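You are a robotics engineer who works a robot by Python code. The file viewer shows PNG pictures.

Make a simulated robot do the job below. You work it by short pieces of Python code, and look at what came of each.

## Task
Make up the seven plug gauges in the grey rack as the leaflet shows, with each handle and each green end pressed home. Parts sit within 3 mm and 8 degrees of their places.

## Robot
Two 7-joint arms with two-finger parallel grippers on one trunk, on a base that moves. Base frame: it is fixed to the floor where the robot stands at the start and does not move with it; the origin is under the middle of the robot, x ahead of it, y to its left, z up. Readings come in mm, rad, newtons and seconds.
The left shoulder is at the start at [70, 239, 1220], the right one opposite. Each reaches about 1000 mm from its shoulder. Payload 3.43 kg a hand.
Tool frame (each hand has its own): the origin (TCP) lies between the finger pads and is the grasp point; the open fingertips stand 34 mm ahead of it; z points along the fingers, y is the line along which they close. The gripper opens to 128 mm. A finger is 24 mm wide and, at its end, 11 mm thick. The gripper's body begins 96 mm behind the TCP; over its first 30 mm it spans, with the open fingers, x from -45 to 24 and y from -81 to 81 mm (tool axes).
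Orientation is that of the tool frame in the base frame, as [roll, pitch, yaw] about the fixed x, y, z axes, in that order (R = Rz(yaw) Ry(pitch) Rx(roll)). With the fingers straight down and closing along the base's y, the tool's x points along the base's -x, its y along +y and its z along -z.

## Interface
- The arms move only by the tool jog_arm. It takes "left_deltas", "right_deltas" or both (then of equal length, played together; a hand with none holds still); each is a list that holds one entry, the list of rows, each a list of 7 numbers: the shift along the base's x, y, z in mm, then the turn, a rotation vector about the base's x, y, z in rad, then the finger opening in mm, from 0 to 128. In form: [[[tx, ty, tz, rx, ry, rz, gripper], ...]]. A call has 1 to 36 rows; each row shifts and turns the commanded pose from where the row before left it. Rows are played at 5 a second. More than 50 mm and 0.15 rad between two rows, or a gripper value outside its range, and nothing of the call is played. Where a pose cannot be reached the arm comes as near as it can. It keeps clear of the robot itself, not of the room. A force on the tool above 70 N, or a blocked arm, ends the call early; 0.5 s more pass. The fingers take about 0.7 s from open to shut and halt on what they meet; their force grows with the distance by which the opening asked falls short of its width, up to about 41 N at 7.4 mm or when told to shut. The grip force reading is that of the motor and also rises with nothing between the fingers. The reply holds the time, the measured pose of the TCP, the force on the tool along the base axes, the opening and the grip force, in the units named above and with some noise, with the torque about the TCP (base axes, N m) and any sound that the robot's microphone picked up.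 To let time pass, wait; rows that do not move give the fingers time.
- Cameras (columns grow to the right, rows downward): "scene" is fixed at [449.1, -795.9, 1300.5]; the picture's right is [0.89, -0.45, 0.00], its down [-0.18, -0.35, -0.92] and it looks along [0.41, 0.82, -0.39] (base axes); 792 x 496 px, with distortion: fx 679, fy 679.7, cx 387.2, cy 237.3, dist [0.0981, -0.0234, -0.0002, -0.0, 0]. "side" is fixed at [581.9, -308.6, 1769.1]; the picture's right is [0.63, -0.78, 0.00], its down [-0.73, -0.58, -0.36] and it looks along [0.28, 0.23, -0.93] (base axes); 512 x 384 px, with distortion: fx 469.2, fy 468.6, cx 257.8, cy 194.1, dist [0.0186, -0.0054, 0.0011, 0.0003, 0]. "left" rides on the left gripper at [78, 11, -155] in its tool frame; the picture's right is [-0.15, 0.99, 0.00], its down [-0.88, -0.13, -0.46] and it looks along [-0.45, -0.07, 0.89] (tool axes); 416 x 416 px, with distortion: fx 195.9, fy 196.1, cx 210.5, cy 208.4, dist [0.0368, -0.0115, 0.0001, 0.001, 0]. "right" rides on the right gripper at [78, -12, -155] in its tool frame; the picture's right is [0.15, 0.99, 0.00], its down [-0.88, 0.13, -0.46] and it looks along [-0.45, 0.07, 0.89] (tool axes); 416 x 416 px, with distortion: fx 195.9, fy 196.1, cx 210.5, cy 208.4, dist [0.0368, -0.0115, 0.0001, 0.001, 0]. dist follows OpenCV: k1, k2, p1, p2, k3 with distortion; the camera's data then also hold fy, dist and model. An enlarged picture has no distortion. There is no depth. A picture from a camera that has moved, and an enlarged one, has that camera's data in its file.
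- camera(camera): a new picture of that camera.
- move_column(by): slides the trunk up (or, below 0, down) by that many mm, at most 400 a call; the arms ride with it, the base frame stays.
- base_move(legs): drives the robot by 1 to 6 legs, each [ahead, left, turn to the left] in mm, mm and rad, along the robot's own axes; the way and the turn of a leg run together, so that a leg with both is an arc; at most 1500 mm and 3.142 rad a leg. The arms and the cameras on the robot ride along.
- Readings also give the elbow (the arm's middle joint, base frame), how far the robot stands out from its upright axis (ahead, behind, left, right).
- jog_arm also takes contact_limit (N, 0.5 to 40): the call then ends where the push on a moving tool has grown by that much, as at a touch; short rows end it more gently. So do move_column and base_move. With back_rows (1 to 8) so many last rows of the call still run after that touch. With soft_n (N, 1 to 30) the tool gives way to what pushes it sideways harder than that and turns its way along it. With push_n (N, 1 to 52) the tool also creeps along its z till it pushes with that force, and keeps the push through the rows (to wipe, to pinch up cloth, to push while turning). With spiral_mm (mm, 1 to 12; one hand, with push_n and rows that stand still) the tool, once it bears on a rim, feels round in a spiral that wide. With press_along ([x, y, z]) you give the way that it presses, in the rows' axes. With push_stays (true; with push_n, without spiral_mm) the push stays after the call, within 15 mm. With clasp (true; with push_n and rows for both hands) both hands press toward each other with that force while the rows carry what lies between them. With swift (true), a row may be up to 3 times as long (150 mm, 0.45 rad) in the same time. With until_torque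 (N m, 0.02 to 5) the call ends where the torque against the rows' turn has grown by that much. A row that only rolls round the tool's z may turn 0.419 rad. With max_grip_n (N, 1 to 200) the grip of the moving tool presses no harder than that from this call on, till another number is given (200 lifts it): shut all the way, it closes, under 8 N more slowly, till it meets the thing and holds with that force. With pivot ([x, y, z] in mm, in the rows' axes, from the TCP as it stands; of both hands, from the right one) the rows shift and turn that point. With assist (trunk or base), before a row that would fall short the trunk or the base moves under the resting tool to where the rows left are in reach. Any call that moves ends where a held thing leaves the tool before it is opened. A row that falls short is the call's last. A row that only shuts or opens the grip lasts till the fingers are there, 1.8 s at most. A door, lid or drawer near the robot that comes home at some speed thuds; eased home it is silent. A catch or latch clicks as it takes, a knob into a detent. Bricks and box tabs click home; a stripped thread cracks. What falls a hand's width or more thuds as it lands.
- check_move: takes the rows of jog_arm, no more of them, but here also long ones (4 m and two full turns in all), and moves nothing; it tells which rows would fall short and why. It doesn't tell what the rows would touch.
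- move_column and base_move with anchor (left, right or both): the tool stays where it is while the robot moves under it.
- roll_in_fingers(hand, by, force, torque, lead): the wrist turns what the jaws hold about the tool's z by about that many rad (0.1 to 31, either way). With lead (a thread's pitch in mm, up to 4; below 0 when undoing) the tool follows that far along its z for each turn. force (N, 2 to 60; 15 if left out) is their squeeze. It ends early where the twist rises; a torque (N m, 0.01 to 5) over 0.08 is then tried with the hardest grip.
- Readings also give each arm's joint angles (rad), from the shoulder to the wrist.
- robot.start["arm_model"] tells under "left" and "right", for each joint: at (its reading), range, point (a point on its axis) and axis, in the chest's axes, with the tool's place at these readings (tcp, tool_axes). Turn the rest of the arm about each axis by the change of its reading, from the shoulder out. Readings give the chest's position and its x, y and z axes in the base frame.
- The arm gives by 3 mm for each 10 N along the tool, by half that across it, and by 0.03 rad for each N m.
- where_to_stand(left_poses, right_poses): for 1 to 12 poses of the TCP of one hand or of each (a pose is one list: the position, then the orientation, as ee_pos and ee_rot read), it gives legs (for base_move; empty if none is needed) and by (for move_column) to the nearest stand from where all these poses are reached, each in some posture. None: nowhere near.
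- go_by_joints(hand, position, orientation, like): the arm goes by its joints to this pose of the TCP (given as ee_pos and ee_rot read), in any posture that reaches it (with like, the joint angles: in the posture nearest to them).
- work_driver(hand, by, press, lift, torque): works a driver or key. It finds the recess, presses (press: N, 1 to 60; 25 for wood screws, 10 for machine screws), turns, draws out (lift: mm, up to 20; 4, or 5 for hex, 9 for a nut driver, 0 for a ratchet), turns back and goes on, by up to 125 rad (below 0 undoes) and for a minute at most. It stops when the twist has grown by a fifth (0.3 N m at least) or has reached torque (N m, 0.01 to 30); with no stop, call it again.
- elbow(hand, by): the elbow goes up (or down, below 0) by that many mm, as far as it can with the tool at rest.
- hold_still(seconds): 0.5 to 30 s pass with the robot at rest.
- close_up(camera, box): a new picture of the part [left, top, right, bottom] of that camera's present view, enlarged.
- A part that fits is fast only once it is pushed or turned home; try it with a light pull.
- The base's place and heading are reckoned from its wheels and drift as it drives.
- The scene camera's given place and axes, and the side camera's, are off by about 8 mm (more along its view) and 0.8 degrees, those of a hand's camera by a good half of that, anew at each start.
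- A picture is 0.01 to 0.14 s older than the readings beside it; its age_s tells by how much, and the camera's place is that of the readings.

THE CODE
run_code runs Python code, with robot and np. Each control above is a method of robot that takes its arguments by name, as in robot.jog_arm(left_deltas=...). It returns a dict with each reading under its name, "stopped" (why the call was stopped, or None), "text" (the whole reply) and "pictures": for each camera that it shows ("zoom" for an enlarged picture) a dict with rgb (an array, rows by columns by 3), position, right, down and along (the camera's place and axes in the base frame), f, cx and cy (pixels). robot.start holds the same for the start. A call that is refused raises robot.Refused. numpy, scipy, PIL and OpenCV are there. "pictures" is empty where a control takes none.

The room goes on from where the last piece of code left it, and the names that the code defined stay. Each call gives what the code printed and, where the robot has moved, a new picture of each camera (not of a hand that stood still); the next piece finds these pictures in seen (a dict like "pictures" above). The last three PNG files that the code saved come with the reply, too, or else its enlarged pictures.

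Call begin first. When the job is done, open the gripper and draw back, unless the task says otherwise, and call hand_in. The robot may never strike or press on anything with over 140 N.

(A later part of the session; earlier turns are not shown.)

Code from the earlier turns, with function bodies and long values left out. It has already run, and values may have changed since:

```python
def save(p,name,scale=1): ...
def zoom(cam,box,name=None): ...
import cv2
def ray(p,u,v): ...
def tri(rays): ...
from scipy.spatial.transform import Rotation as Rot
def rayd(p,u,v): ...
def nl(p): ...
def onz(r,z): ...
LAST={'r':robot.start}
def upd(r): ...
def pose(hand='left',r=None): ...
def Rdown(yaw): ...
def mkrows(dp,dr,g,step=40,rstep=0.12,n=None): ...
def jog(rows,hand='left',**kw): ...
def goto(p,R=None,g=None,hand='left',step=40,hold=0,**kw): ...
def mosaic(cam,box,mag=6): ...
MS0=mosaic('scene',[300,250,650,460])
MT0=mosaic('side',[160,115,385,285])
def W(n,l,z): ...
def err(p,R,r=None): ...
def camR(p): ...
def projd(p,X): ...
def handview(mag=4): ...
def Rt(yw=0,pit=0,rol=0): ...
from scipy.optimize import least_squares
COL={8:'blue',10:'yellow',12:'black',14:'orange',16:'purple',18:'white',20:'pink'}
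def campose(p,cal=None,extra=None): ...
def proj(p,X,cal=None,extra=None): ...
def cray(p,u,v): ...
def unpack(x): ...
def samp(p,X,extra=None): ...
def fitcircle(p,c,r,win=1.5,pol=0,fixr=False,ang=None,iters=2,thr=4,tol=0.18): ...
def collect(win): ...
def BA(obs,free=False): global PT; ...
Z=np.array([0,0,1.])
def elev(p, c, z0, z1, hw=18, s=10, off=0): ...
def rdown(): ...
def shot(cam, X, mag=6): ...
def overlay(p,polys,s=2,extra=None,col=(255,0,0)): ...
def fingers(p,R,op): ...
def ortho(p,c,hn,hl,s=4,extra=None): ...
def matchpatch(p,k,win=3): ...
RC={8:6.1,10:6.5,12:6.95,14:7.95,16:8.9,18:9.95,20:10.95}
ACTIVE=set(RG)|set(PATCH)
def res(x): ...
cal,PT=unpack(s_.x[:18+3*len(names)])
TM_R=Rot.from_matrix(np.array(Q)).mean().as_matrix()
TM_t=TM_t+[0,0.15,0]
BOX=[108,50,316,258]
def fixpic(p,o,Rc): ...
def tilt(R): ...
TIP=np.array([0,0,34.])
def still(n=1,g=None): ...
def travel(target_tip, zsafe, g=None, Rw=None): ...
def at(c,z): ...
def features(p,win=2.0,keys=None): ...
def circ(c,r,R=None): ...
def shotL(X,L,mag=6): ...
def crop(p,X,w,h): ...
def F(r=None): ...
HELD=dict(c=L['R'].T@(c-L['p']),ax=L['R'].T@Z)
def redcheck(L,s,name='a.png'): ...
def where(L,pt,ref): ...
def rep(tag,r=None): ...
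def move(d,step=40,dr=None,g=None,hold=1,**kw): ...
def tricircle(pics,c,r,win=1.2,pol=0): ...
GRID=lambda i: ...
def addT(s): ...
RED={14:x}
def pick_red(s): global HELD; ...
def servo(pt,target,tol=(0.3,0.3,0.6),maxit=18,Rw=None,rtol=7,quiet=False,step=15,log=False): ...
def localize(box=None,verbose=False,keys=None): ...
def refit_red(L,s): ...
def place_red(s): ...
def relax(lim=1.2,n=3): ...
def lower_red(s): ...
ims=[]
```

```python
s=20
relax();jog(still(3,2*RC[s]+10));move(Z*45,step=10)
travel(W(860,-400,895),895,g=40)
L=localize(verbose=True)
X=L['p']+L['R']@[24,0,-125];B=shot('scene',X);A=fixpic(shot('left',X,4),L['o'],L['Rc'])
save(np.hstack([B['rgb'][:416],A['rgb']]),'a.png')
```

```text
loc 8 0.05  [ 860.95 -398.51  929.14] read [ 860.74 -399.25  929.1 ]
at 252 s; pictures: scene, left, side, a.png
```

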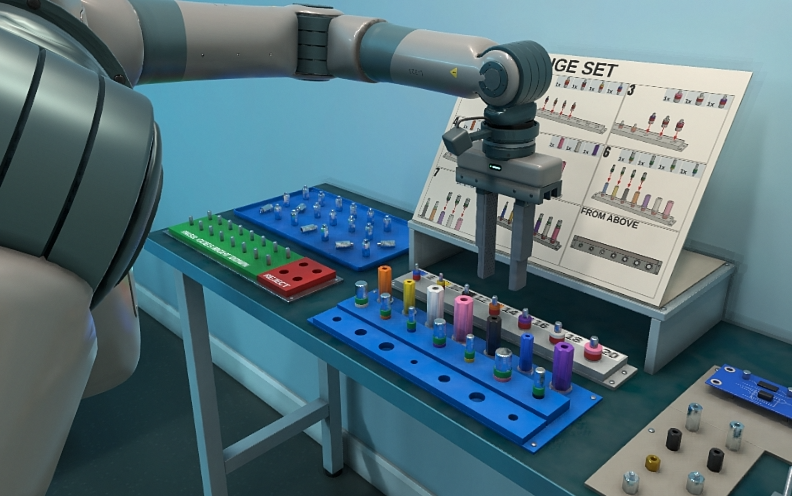

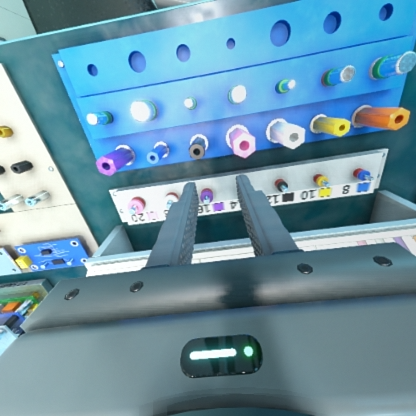

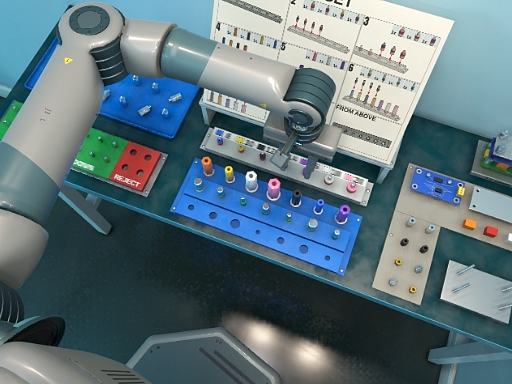

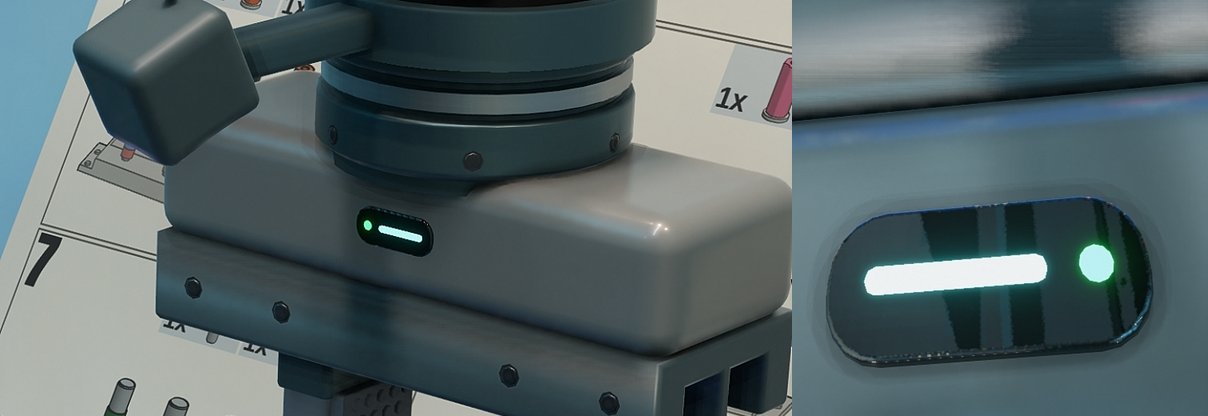

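```python
def ledpix(p,X,rad):
    u,v=proj(p,X)[0];x0,y0=int(max(0,u-rad)),int(max(0,v-rad));im=p['rgb'][y0:int(v+rad),x0:int(u+rad)].astype(np.float32)
    g=np.minimum(im[...,1],im[...,2]);g=np.where(im[...,2]-im[...,0]>-4,g,0);top=np.percentile(g,99.5)
    nlab,lab,st,ce=cv2.connectedComponentsWithStats((g>0.8*top).astype(np.uint8))
    if nlab<2: return None
    k=1+st[1:,4].argmax();m=cv2.dilate((lab==k).astype(np.uint8),np.ones((3,3),np.uint8))
    w=np.clip((g/top-0.45)/0.45,0,1)*m;yy,xx=np.mgrid[:g.shape[0],:g.shape[1]]
    return np.array([(w*xx).sum()/w.sum()+x0,(w*yy).sum()/w.sum()+y0]),float(w.sum())
ub=ledpix(B,X,45);ua=ledpix(A,X,200);print(ub,ua)
x,e=tri([cray(B,*ub[0]),cray(A,*ua[0])]);LED=L['R'].T@(x-L['p']);print(LED,e)
def widefix():
    p=mosaic('left',[30,6,410,240],3);m=features(p,2.2)
    X=np.array([PT[k] for k in m]);U=np.array(list(m.values()))
    f=lambda e:np.concatenate([((proj(p,X,extra=e)-U)/0.2).ravel(),e/np.array([.6,.6,.6,1.3,1.3,1.3])])
    e=least_squares(f,least_squares(f,np.zeros(6),loss='soft_l1').x,loss='cauchy',f_scale=2.5).x
    o,Rc=campose(p,extra=e);R=Rc@TM_R.T
    return dict(p=o-R@TM_t,R=R,o=o,Rc=Rc,n=len(m),m=m,err=dict(zip(m,proj(p,X,extra=e)-U)),pic=fixpic(p,o,Rc))
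WV=[]
for (n,l,z) in[(860,-400,895),(896,-520,895),(827,-520,885),(779,-363,885),(827,-207,885),(896,-207,895),(880,-230,940),(880,-363,940),(880,-500,940)]:
    travel(W(n,l,z),885,g=70);Lw=widefix();X=Lw['p']+Lw['R']@LED;B=shot('scene',X);u,a=ledpix(B,X,45)
    WV.append((Lw,B,u));print((n,l,z),Lw['n'],np.std(list(Lw['err'].values())).round(2),'led px off',u-proj(B,X)[0],round(a))
print({k:np.mean([w[0]['err'][k] for w in WV if k in w[0]['err']],0).round(2).tolist() for k in sorted(ACTIVE) if k[0]=='T' and any(k in w[0]['err'] for w in WV)})
```

```text
(array([400.03, 233.29]), 307.0218200683594) (array([163.49, 274.11]), 5201.0517578125)
[  25.77   -1.86 -129.29] [0.20073392973141954, 0.20073392973163]
(860, -400, 895) 20 0.11 led px off [2.4  1.14] 309
(896, -520, 895) 12 0.06 led px off [2.85 0.16] 402
(827, -520, 885) 13 0.1 led px off [2.23 1.42] 427
(779, -363, 885) 12 0.15 led px off [1.99 1.04] 292
(827, -207, 885) 11 0.18 led px off [0.32 0.7 ] 198
(896, -207, 895) 18 0.11 led px off [1.5 1.8] 196
(880, -230, 940) 23 0.13 led px off [1.02 1.93] 212
(880, -363, 940) 23 0.12 led px off [1.35 1.82] 291
(880, -500, 940) 19 0.1 led px off [1.95 1.39] 411
{'T10': [0.08, -0.09], 'T12': [-0.12, 0.02], 'T14': [-0.01, -0.1], 'T16': [-0.07, -0.0], 'T18': [0.03, -0.1], 'T20': [-0.01, -0.05], 'T8': [-0.01, -0.09]}
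at 266 s; pictures: scene, left, side, 780_zoom.png, 781_zoom.png, 782_zoom.png
```

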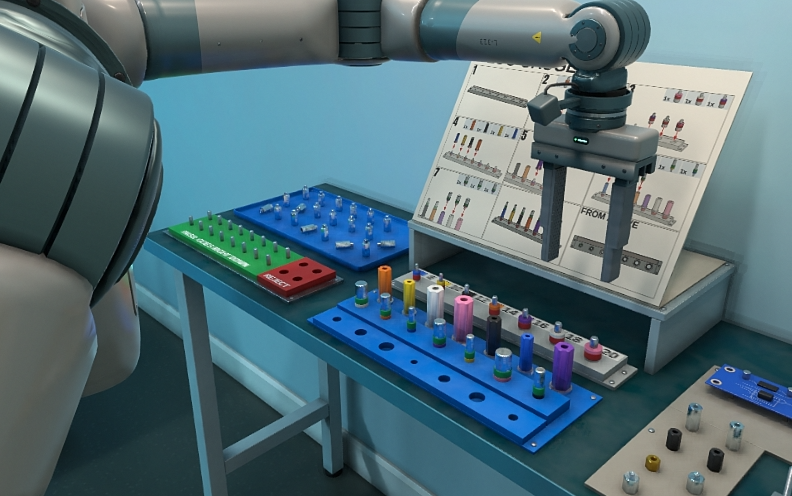

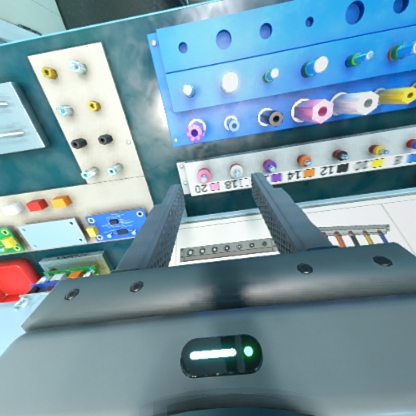

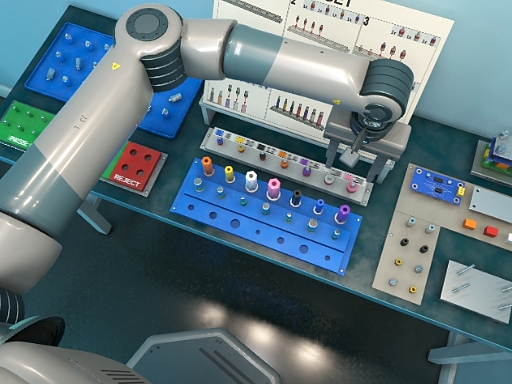

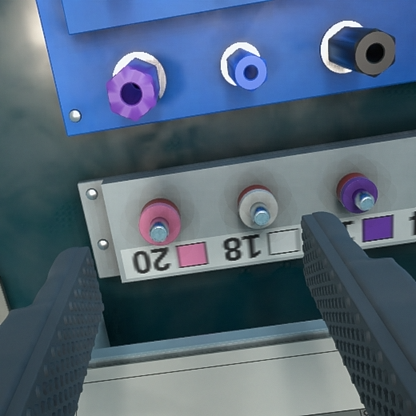

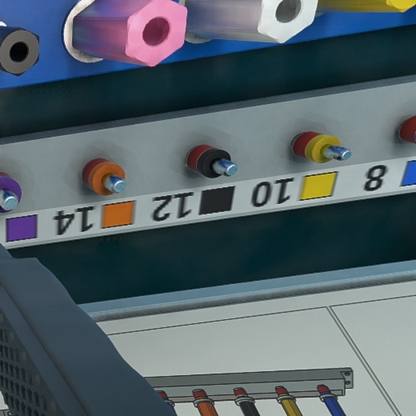

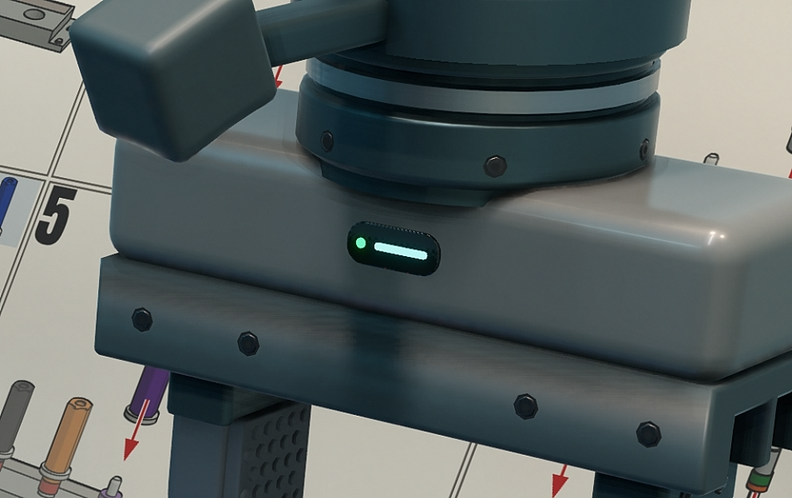

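```python
LED0=LED.copy()
f=lambda x:np.concatenate([(proj(B,Lw['p']+Lw['R']@x)[0]-u) for Lw,B,u in WV]+[(x-LED0)/2])
s_=least_squares(f,LED0);LED=s_.x;print(LED,s_.fun[:-3].reshape(-1,2).T)
def localize(box=None,verbose=False,keys=None,led=True):
    p=zoom('left',box or BOX);p['cam']='left'
    pr,Rr=pose();o1,R1=campose(p);o2,R2=pr+Rr@TM_t,Rr@TM_R
    e0=np.concatenate([R1.T@(o2-o1),Rot.from_matrix(R1.T@R2).as_rotvec()*1000])/2
    m=features(p,2.2,keys);u=None
    if led:
        B=shot('scene',pr+Rr@LED);q=ledpix(B,pr+Rr@LED,45)
        if q and 130<q[1]<600 and np.linalg.norm(q[0]-proj(B,pr+Rr@LED)[0])<16: u=q[0]
    def tool(e):
        o,Rc=campose(p,extra=e);R=Rc@TM_R.T;return o-R@TM_t,R
    X=np.array([PT[k] for k in m]).reshape(-1,3);U=np.array(list(m.values())).reshape(-1,2);sg=0.08*p['f']/230
    def f(e):
        out=[((proj(p,X,extra=e)-U)/sg).ravel(),(e-e0)/np.array([.5,.5,.5,1.2,1.2,1.2])]
        if u is not None: t,R=tool(e);out.append((proj(B,t+R@LED)[0]-u)/0.6)
        return np.concatenate(out)
    e=least_squares(f,least_squares(f,e0,loss='soft_l1').x,loss='cauchy',f_scale=2.5).x
    rms=float(np.sqrt(np.mean((proj(p,X,extra=e)-U)**2)))*230/p['f'] if m else 9
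    o,Rc=campose(p,extra=e);t,R=tool(e)
    L=dict(p=t,R=R,o=o,Rc=Rc,n=len(m),rms=rms,keys=sorted(m),pic=fixpic(p,o,Rc),led=None if u is None else proj(B,t+R@LED)[0]-u)
    if verbose: print('loc',len(m),round(rms,2),sorted(m),nl(t),'read',nl(pr),L['led'])
    elif len(m)<2 or rms>0.3 or (led and u is None): print('[weak fix',len(m),round(rms,2),u is not None,']',end=' ')
    LAST['L']=L;return L
L=localize(verbose=True)
MS1=mosaic('scene',[400,250,620,370]);MT1=mosaic('side',[205,125,370,200])
pics=[w[0]['pic'] for w in WV]+[MS1,MT1]
def multicircle(pics,c,r,win=0.9,qmin=0.5,pol=0):
    rays=[]
    for p in pics:
        o=fitcircle(p,c,r,win,pol=pol,fixr=True,iters=3,tol=0.22)
        if o and o['q']>qmin:
            og,_=campose(p);d=o['c']-og;rays.append((og,d/np.linalg.norm(d)))
    if len(rays)<2: return None,len(rays),9
    f=lambda x:np.concatenate([np.cross(x-o,d) for o,d in rays])
    s=least_squares(f,c,loss='cauchy',f_scale=0.12)
    return s.x,len(rays),float(np.median(np.linalg.norm(s.fun.reshape(-1,3),axis=1)))
SH={}
for s in COL:
    h=PT[f'h{s}'];x,k,e=multicircle(pics,at(h,833.1),RC[s]);RED[s]=x
    y,k2,e2=multicircle(pics,x+13*Z,0.2*s+0.1,0.7,0.4);SH[s]=y
    print(s,nl(x-h),k,round(e,2),'tip',nl(y-h) if y is not None else None,k2,round(e2,2))
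save(np.vstack([np.hstack([overlay(crop(P,RED[s],w,w),[circ(RED[s],RC[s]),circ(SH[s],0.2*s+0.1)],m_) for s in COL]) for P,w,m_ in((MS1,200,1),(MT1,100,2))]),'a.png')
```

```text
[  25.86   -2.39 -129.15] [[-0.61 -0.63  0.01 -0.33  0.95 -0.19  0.34  0.36  0.26]
 [ 0.13  1.24  0.15  0.3   0.37 -0.81 -0.96 -0.7  -0.07]]
loc 7 0.04 ['H12', 'H16', 'H8', 'nu14', 'nu18', 'nu20', 'sq16'] [ 876.65 -499.39  976.74] read [ 877.11 -498.76  976.4 ] [-0.07  0.19]
8 [ 0.33 -0.02 16.98] 7 0.06 tip [ 0.28 -0.   29.86] 8 0.1
10 [ 0.41  0.3  16.72] 8 0.09 tip [ 0.35  0.32 29.77] 8 0.13
12 [-0.47  0.02 17.06] 7 0.07 tip [-0.55  0.08 29.88] 9 0.1
14 [-0.53 -0.17 16.85] 8 0.05 tip [-0.55 -0.14 29.84] 9 0.08
16 [-0.19 -0.27 17.07] 7 0.08 tip [-0.24 -0.25 29.87] 8 0.07
18 [-0.66 -0.17 16.83] 8 0.07 tip [-0.62 -0.11 29.95] 7 0.07
20 [-0.06 -0.22 16.87] 8 0.14 tip [-0.04 -0.28 29.87] 8 0.09
at 266 s; pictures: a.png
```

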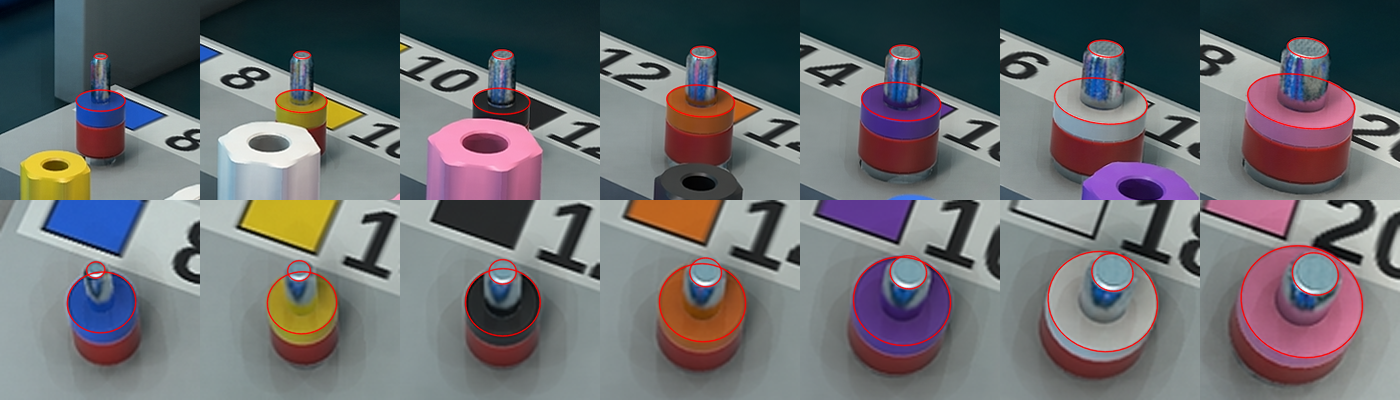

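```python
Zp=zoom('scene',[565,230,670,290])
Hm=cv2.getPerspectiveTransform(np.float32([(76,55),(737,259),(698,362),(39,149)]),np.float32([(0,0),(1560,0),(1560,228),(0,228)]))
save(cv2.warpPerspective(Zp['rgb'],Hm,(1560,228),flags=cv2.INTER_CUBIC),'b.png')
AF=lambda s:8+0.75*s
RF=lambda s:AF(s)/np.sqrt(3)+2
HL=lambda s:44+s
RB=lambda s:1.25+0.2*s
def pick_handle(s):
    global HELD
    c=PT[f'H{s}'].copy();zt=812
    travel(at(c,c[2]+8),max(885,ZCLEAR),g=AF(s)+11)
    L,e=servo(TIP,at(c,c[2]+8),tol=(1.2,1.0,2),quiet=True)
    r=move(at(c,zt)-(L['p']+L['R']@TIP),step=12,contact_limit=6)
    if r['stopped']: rep('early');raise RuntimeError('touch on the way down')
    L,e=servo(TIP,at(c,zt),tol=(0.8,0.35,1.0),rtol=5)
    ACTIVE.discard(f'H{s}')
    HELD=dict(c=L['R'].T@(c-L['p']),ax=L['R'].T@Z)
    r=jog(still(4,0));rep('shut')
    if abs(r['left_opening']-(AF(s)-0.8))>1.5: raise RuntimeError('odd opening')
    r=move(Z*24,step=4,contact_limit=12)
    if r['stopped']: rep('lift');raise RuntimeError('stuck')
    rep('lifted')
def handle_view(L,s,extra=[],w=260,m=2):
    c1=L['p']+L['R']@HELD['c'];ax=L['R']@HELD['ax'];b=c1-HL(s)*ax
    A=shotL(b+20*ax,L);B=shot('scene',b)
    pl=[circ(c1,RB(s)),circ(b+4*ax,RF(s)),circ(b,RF(s))]+extra
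    return A,B,np.hstack([overlay(crop(A,b+22*ax,w,w+60),pl,m),overlay(crop(B,b,w,w+60),pl,m)])
ZCLEAR=885
s=14;pick_handle(s);L=localize(verbose=True)
A,B,im=handle_view(L,s);save(im,'a.png')
c1=L['p']+L['R']@HELD['c'];o=fitcircle(A,c1,RB(s),1.0,pol=1,fixr=True,iters=3);print(HELD,L['R'].T@(o['c']-L['p']),o['q'])
```

```text
servo 4 left over [ 0.63 -0.34 -0.36] tilt [ 1.23  2.94 -1.01] n 4 0.04
shut tip [ 827.1  -207.68  813.7 ] F [-0.17  0.16  0.16] op 17.9 grip 41.0  
lifted tip [ 826.09 -206.54  839.7 ] F [-0.45  0.24 -0.1 ] op 17.9 grip 41.3  
loc 4 0.05 ['H10', 'T12', 'T16', 'nu8'] [ 826.94 -206.75  872.18] read [ 826.09 -206.54  873.7 ] [-0.47 -0.19]
{'c': array([ -0.49,  -0.28, -14.6 ]), 'ax': array([ 0.,  0., -1.])} [ -0.76   0.02 -14.6 ] 0.75
at 278 s; pictures: scene, left, side, b.png, a.png
```

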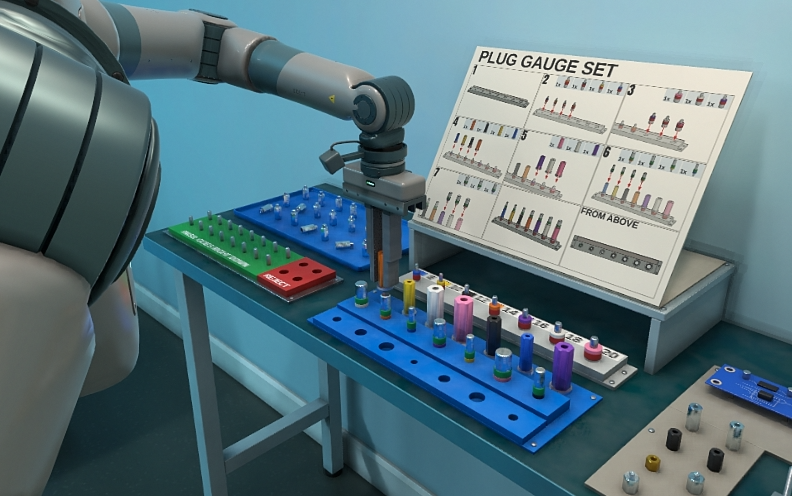

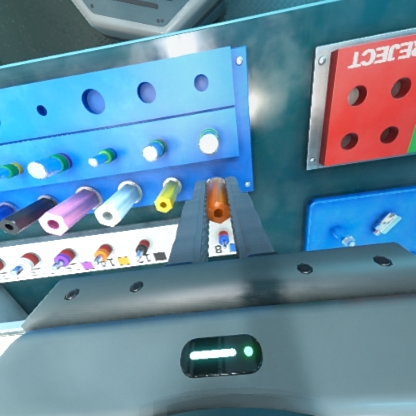

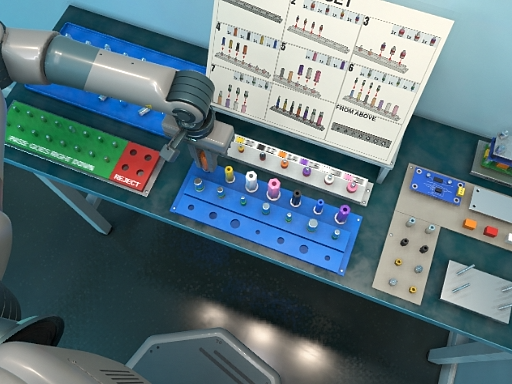

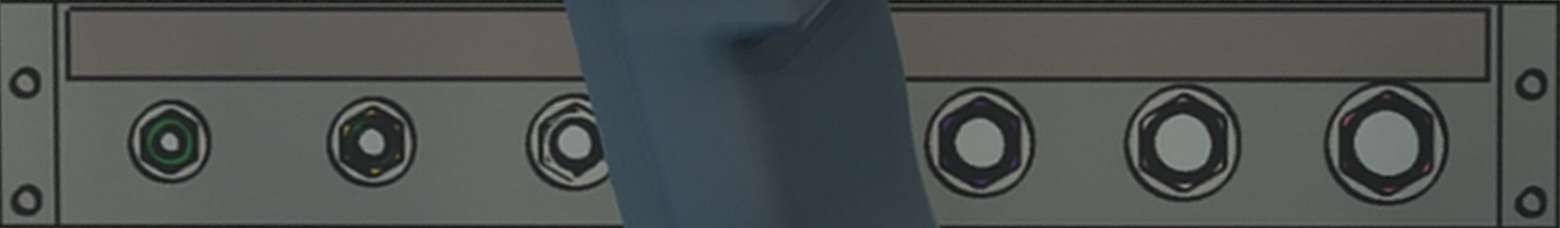

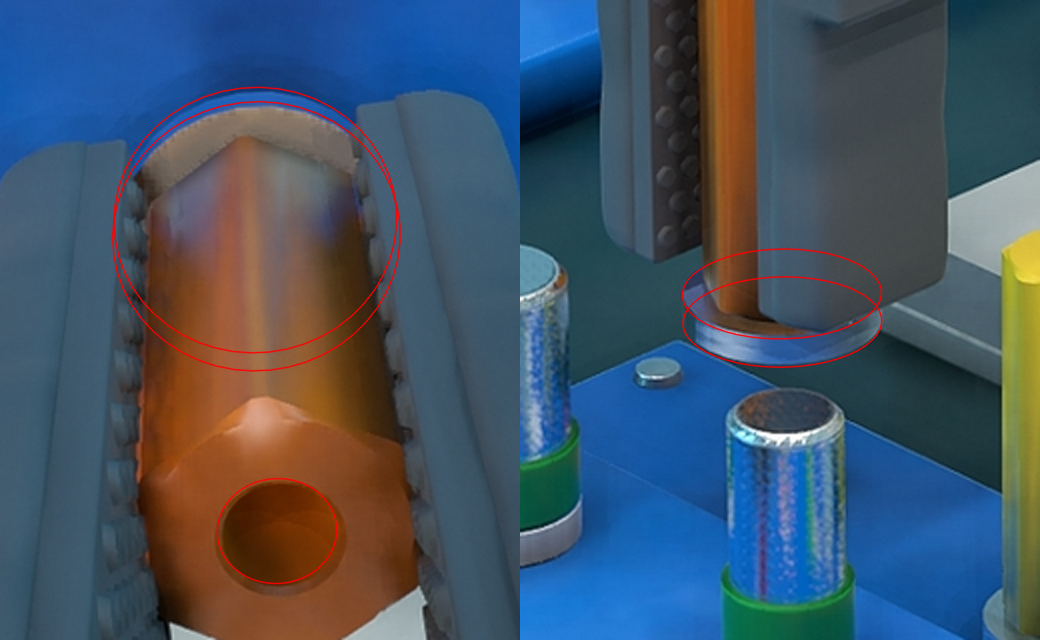

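```python
def refit_handle(L,s):
    c1=L['p']+L['R']@HELD['c'];A=shotL(c1,L);o=fitcircle(A,c1,RB(s),1.0,pol=1,fixr=True,iters=3)
    c2=L['R'].T@(o['c']-L['p']);print('in hand',HELD['c'],'->',c2,round(o['q'],2));return c2
def hover_handle(s,name=None):
    HELD['c']=HELD['c']+[0,0,-0.4];HELD['c'][1]=0
    bot=HELD['c']-HL(s)*HELD['ax'];t=SH[s]
    travel(t+Z*(8+bot[2]-34),ZCLEAR)
    L=localize();c2=refit_handle(L,s)
    if np.linalg.norm(c2-HELD['c'])>1.0: handle_view(L,s);raise RuntimeError('moved')
    HELD['c'][0]=(HELD['c'][0]+c2[0])/2;bot=HELD['c']-HL(s)*HELD['ax'];bot[1]=0;HELD['bot']=bot
    L,e=servo(bot,t+Z*2,tol=(0.3,0.3,0.8),rtol=5)
    im=handle_view(L,s,[circ(t,0.2*s+0.1),circ(RED[s],RC[s])])[2]
    if name: save(im,name)
    return im
hover_handle(14,'a.png');
```

```text
in hand [ -0.49   0.   -15.  ] -> [ -0.6    0.04 -15.  ] 0.76
servo 2 left over [ 0.12 -0.11  0.39] tilt [ 0.97  2.24 -1.37] n 6 0.03
at 282 s; pictures: scene, left, side, a.png
```

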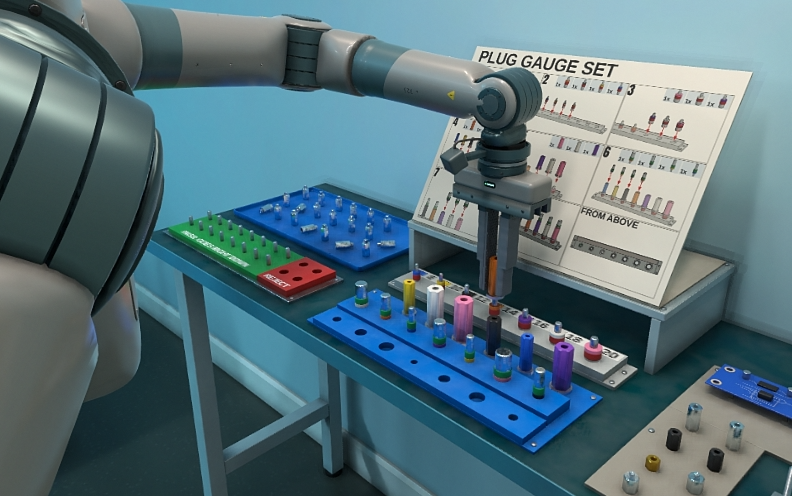

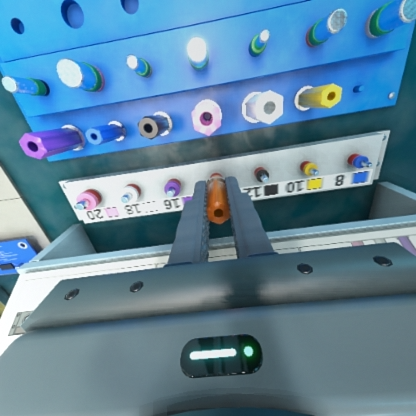

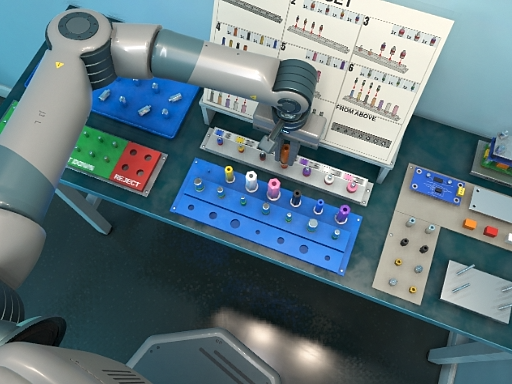

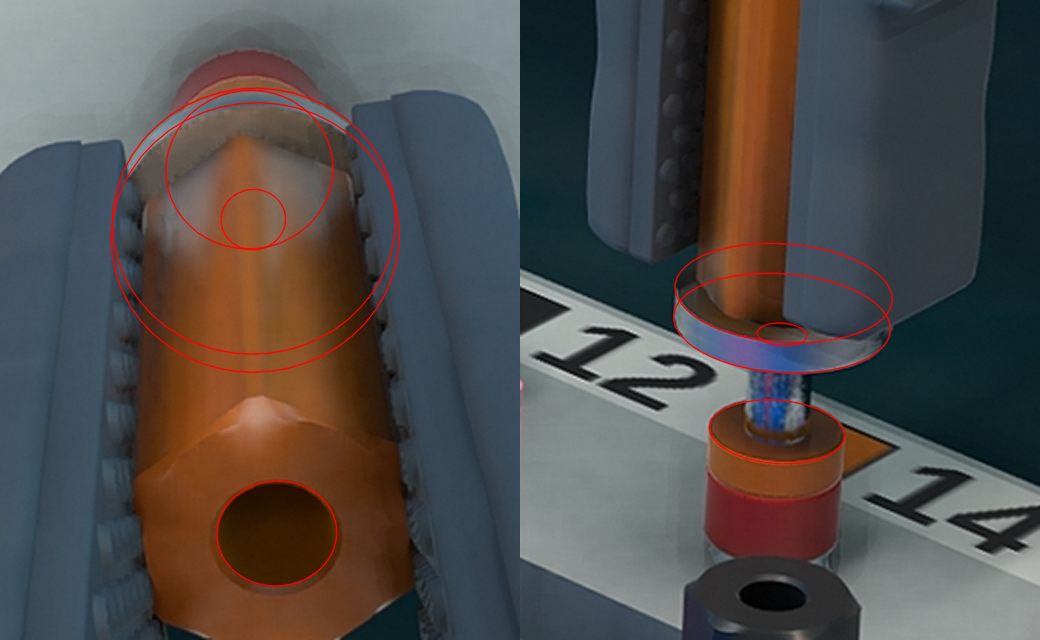

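```python
s=14;bot=HELD['bot']
r=move(-Z*17,step=1.5,contact_limit=5);rep('down');L=localize();print('gap',where(L,bot,RED[s]))
relax()
for k in range(6):
    r=move(-Z*1.5,step=0.75,hold=3);L=localize();w=where(L,bot,RED[s]);rep('press');print('   gap',w)
    if F()[2]>22 or r['stopped']: break
save(handle_view(L,s,[circ(RED[s],RC[s])])[2],'a.png')
```

```text
down tip [ 895.43 -363.72  841.9 ] F [-0.98 -0.12  0.  ] op 17.8 grip 41.3 stopped in row 13 (left hand): the force on the tool changed ['heard: snap']
gap [0.88 0.51 0.51]
press tip [ 895.4  -363.82  841.9 ] F [-0.56  0.13  5.62] op 17.8 grip 40.7  
   gap [0.87 0.51 0.45]
press tip [ 895.4  -363.82  841.9 ] F [-0.7  -0.08  6.11] op 17.8 grip 41.6  
   gap [0.88 0.48 0.44]
press tip [ 895.37 -363.92  841.8 ] F [-1.22  1.23 12.01] op 17.8 grip 41.4  
   gap [0.86 0.39 0.4 ]
press tip [ 895.18 -363.86  841.8 ] F [-0.56  0.45 14.31] op 17.8 grip 41.2  
   gap [0.79 0.38 0.37]
press tip [ 895.18 -363.86  841.8 ] F [-0.23  0.32 16.05] op 17.8 grip 40.9  
   gap [0.77 0.34 0.37]
press tip [ 895.53 -364.07  841.8 ] F [-2.62  1.35 18.23] op 17.8 grip 41.5  
   gap [0.92 0.23 0.36]
at 293 s; pictures: scene, left, side, a.png
```

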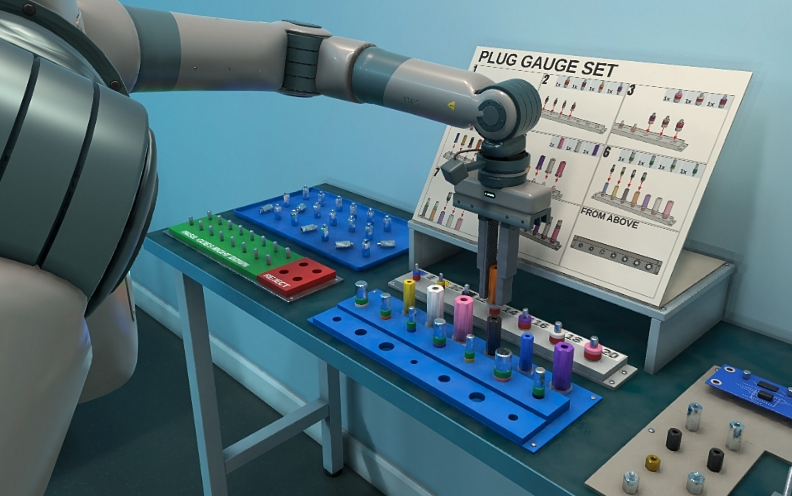

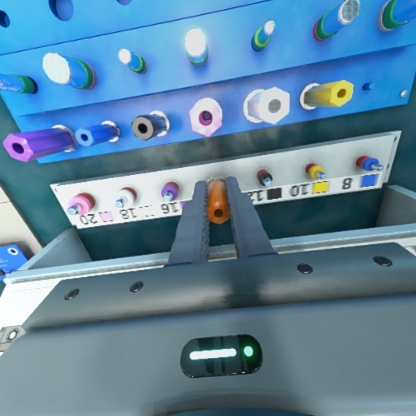

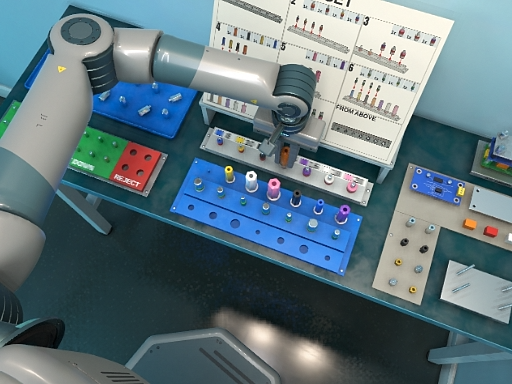

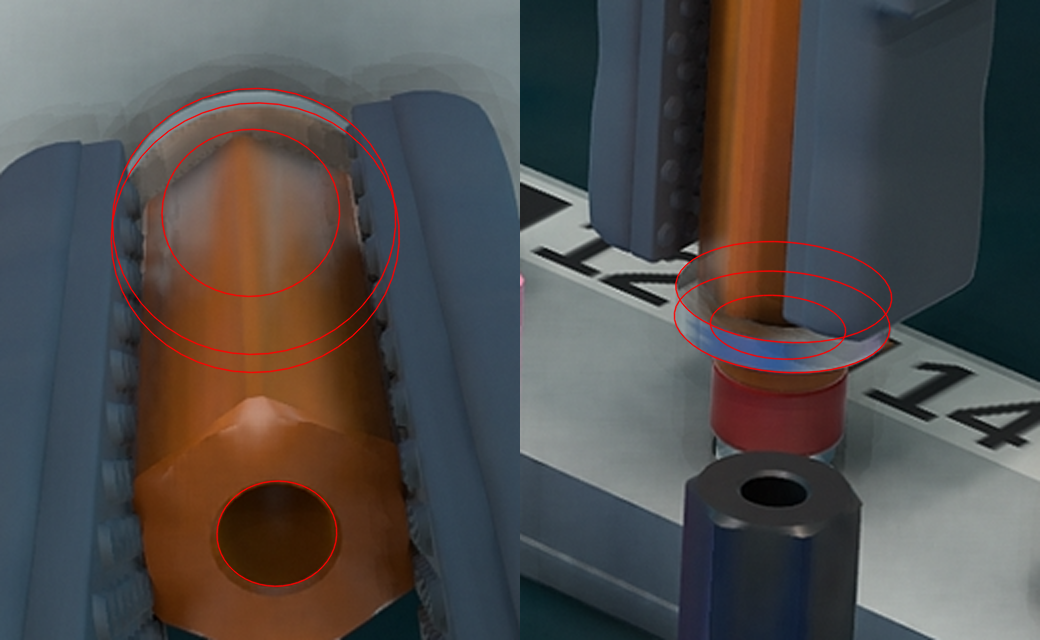

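```python
B0=shot('scene',RED[s])
r=move(Z*6,step=2,hold=2);rep('unload')
r=move(Z*5,step=1.5,hold=2,contact_limit=6);rep('pull');L=localize();w=where(L,bot,RED[s]);print(w)
B1=shot('scene',RED[s])
save(np.hstack([overlay(crop(P,RED[s]-5*Z,200,220),[],2) for P in(B0,B1)]),'a.png')
r=move(-Z*(w[2]+3),step=1.2,contact_limit=6);rep('down');L=localize();print(where(L,bot,RED[s]))
```

```text
unload tip [ 895.43 -363.72  841.9 ] F [-0.8  -1.09  6.78] op 17.8 grip 41.0  
pull tip [ 895.45 -363.63  841.9 ] F [-0.63 -0.21  0.22] op 17.8 grip 41.2  
[0.88 0.64 0.52]
down tip [ 895.59 -363.88  841.9 ] F [-2.55  0.57  4.7 ] op 17.8 grip 40.9  
[0.95 0.49 0.48]
at 296 s; pictures: scene, side, a.png
```

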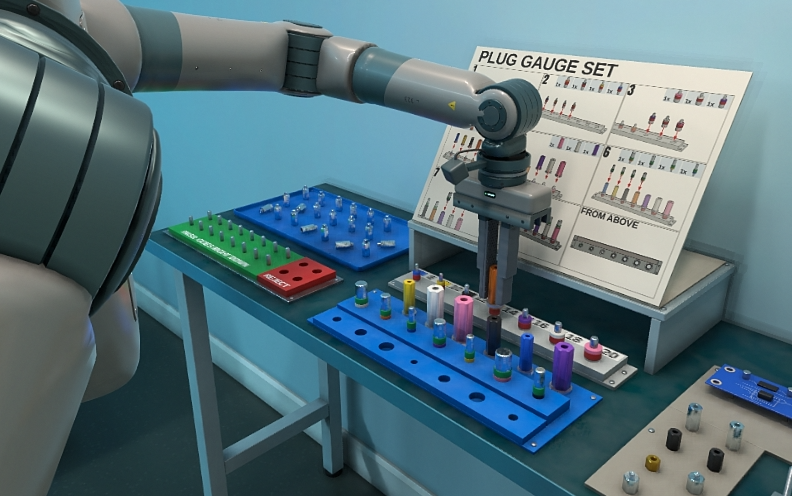

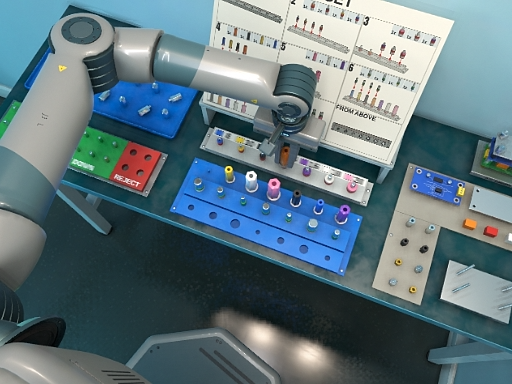

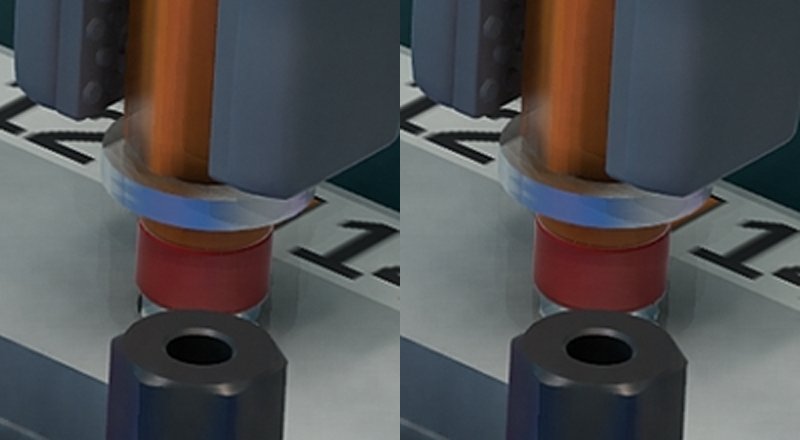

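```python
def pulltest(bot,ref,look):
    for k in range(8):
        L=localize();w=where(L,bot,ref)
        if w[2]>3.2: break
        f=F();r=move(Z*(2.5+max(0,f[2]-2)*0.4),step=1.5,hold=2,contact_limit=8 if f[2]<4 else 40)
        if F()[2]<-5: print('held back',F());break
    print('pulled to',w,F())
    return shot('scene',look),w
B1,w=pulltest(bot,RED[s],RED[s])
save(np.hstack([overlay(crop(P,RED[s]-5*Z,200,220),[],2) for P in(B0,B1)]),'a.png')
```

```text
pulled to [0.89 0.64 3.85] [-0.    0.29 -0.79]
at 298 s; pictures: scene, left, side, a.png
```

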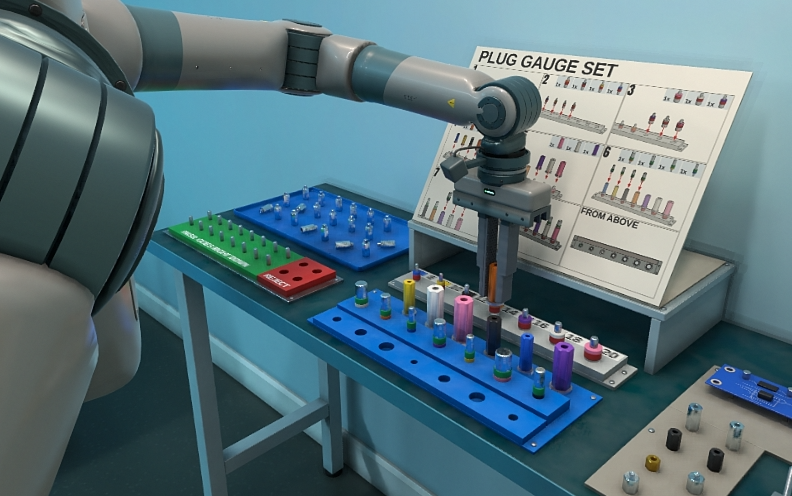

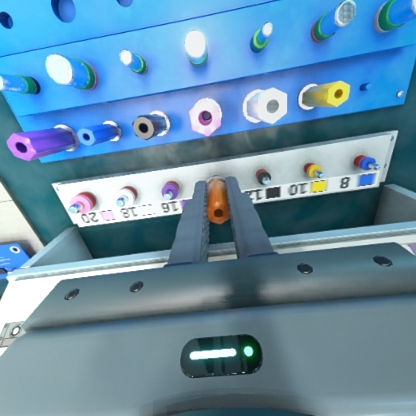

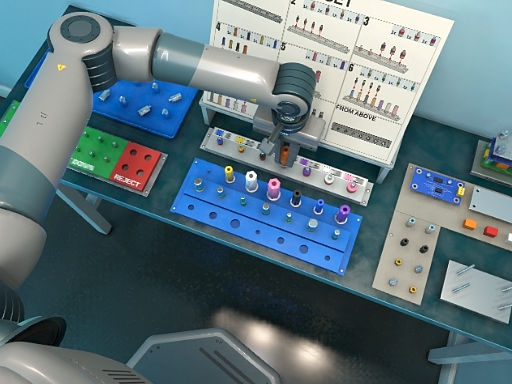

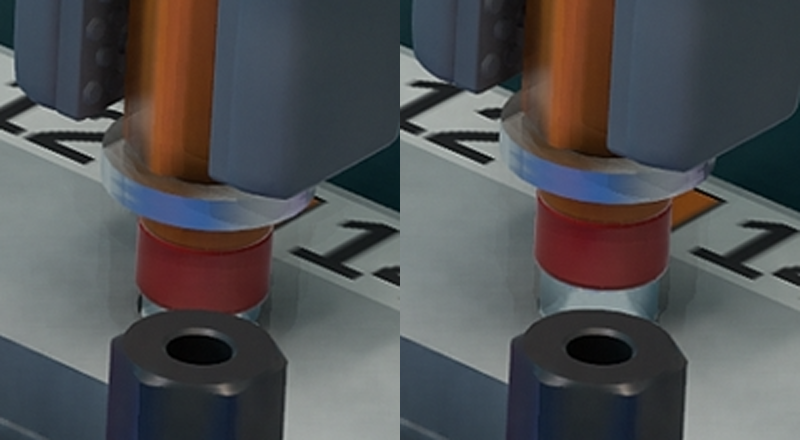

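```python
def setdown(bot,ref,zok=0.9):
    for k in range(4):
        r=move(-Z*7,step=1.2,contact_limit=4+k)
        L=localize();w=where(L,bot,ref)
        if w[2]<zok: break
        relax()
    f=relax(1.0);print('set down',w,f)
    if w[2]>zok: raise RuntimeError('not down')
TOP={}
def release_handle(s):
    h=PT[f'h{s}'];ztop=833.3+HL(s)
    jog(still(3,AF(s)+11));p,_=pose()
    r=move(Z*(ztop+14-(p[2]-34)),step=12,contact_limit=6)
    if r['stopped']: rep('rise');raise RuntimeError('caught')
    L=localize();c1=at(h,ztop);A=shotL(c1,L);B=shot('scene',c1);C=shot('side',c1)
    o=fitcircle(A,c1,RB(s),2.0,pol=1,fixr=True,iters=4);c1=o['c']
    x,k,e=multicircle([A,B,C],c1,RB(s),1.0,0.5,pol=1)
    print('top',s,nl(x-at(h,833.25+HL(s))) if x is not None else None,k,round(e,2));TOP[s]=x if x is not None else c1
    return np.hstack([overlay(crop(X,TOP[s],160,160),[circ(TOP[s],RB(s))],2) for X in(A,B)])
setdown(bot,RED[s]);save(release_handle(s),'a.png');ZCLEAR=915
```

```text
set down [0.92 0.07 0.5 ] [-0.34 -0.15 -0.07]
top 14 [ 0.49 -0.12 -0.16] 3 0.08
at 305 s; pictures: scene, left, side, a.png
```

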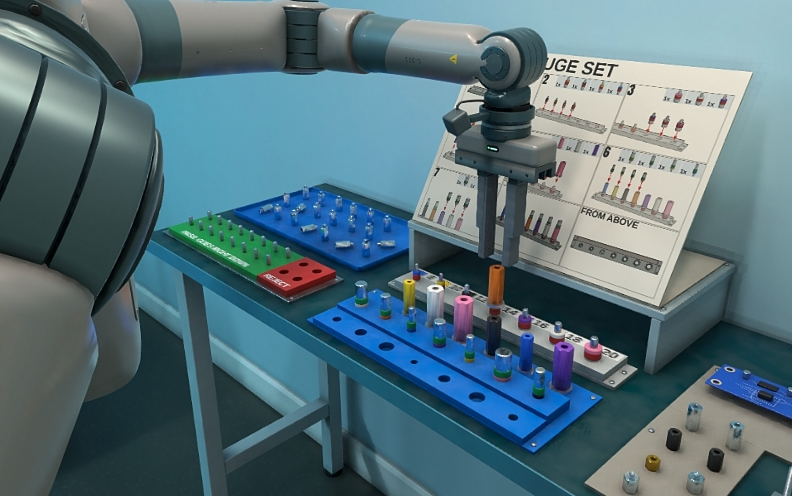

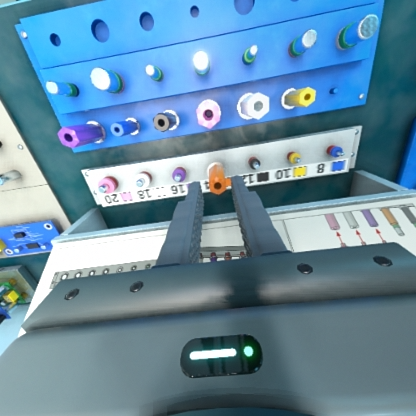

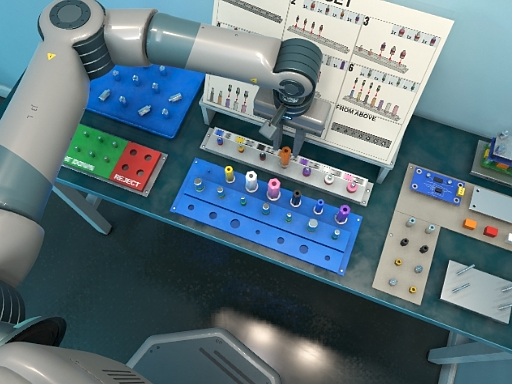

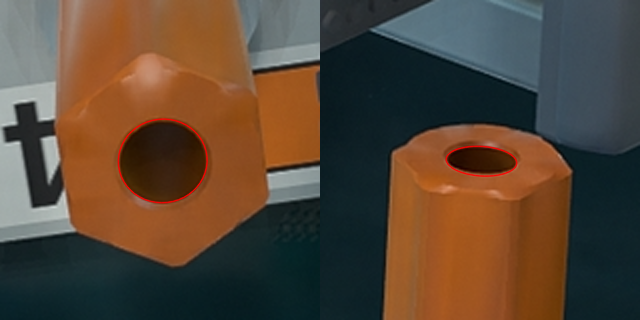

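```python
pics=[w[0]['pic'] for w in WV]
scr={'S1':((450,251),(217,280)),'S2':((1753,878),(1188,626)),'S3':((1936,727),(1246,452)),'S4':((1862,785),(1222,523)),'S5':((1400,1156),(1088,931))}
S={k:tri([cray(MS0,*a),cray(MT0,*b)])[0] for k,(a,b) in scr.items()}
S['S6']=onz(cray(MT0,291,121),S['S3'][2]);S['S7']=onz(cray(MT0,260,186),S['S3'][2]);S['S8']=onz(cray(MT0,85,556),S['S1'][2])
def test(c,r,pol,fixr,win=1.2):
    os=[o for p in pics for o in[fitcircle(p,c,r,win,pol=pol,fixr=fixr,iters=3,tol=0.22)] if o and o['q']>0.6]
    if not os: return None
    d=np.array([nl(o['c']-c)[:2] for o in os]);return len(os),np.median(d,0),d.std(0),round(float(np.median([o['r'] for o in os])),2)
for k,c in S.items(): print(k,nl(c),test(c,2.8,0,False))
for s in COL: print('G',s,test(PT[f'G{s}'],s/2-0.8,0,False),test(PT[f'G{s}'],s/2-0.8,-1,True))
```

```text
S1 [ 838.78 -170.85  804.01] (4, array([0.3 , 0.45]), array([0.19, 0.18]), 2.87)
S2 [ 838.91 -556.73  804.06] (5, array([-0.  , -0.11]), array([0.37, 0.98]), 2.75)
S3 [ 910.95 -556.81  806.04] (5, array([ 0.42, -0.14]), array([0.14, 0.3 ]), 2.87)
S4 [ 880.87 -556.64  805.9 ] (4, array([ 0.5 , -0.51]), array([0.11, 0.3 ]), 2.87)
S5 [ 719.03 -556.65  803.88] (5, array([-0.4 , -0.75]), array([0.1 , 0.22]), 2.84)
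S6 [ 911.   -170.64  806.04] (4, array([0.3 , 0.45]), array([0.08, 0.2 ]), 2.84)
S7 [ 880.66 -170.72  806.04] (5, array([0.57, 0.47]), array([0.1 , 0.18]), 2.9)
S8 [ 718.94 -171.06  804.01] (3, array([-0.19,  0.67]), array([0.1 , 0.22]), 2.75)
G 8 (7, array([-0.13,  0.44]), array([0.17, 0.27]), 2.82) (4, array([-0.04,  0.39]), array([0.01, 0.16]), 3.2)
G 10 (6, array([-0.21, -0.33]), array([0.11, 0.26]), 3.81) (3, array([-0.08, -0.02]), array([0.01, 0.35]), 4.2)
G 12 (6, array([-0.01, -0.26]), array([0.17, 0.29]), 5.11) (4, array([ 0.01, -0.49]), array([0.08, 0.15]), 5.2)
G 14 (5, array([-0.34,  0.11]), array([0.39, 0.13]), 5.82) (2, array([-0.18,  0.29]), array([0.02, 0.06]), 6.2)
G 16 (8, array([-0.13, -0.1 ]), array([0.18, 0.24]), 7.01) (5, array([-0.01,  0.1 ]), array([0.06, 0.28]), 7.2)
G 18 (4, array([-0.11,  0.08]), array([0.22, 0.23]), 7.93) (4, array([0.05, 0.31]), array([0.05, 0.03]), 8.2)
G 20 (6, array([-0.08, -0.06]), array([0.14, 0.24]), 8.84) (3, array([0.06, 0.16]), array([0.06, 0.16]), 9.2)
at 305 s; pictures: none, as the robot has not moved
```

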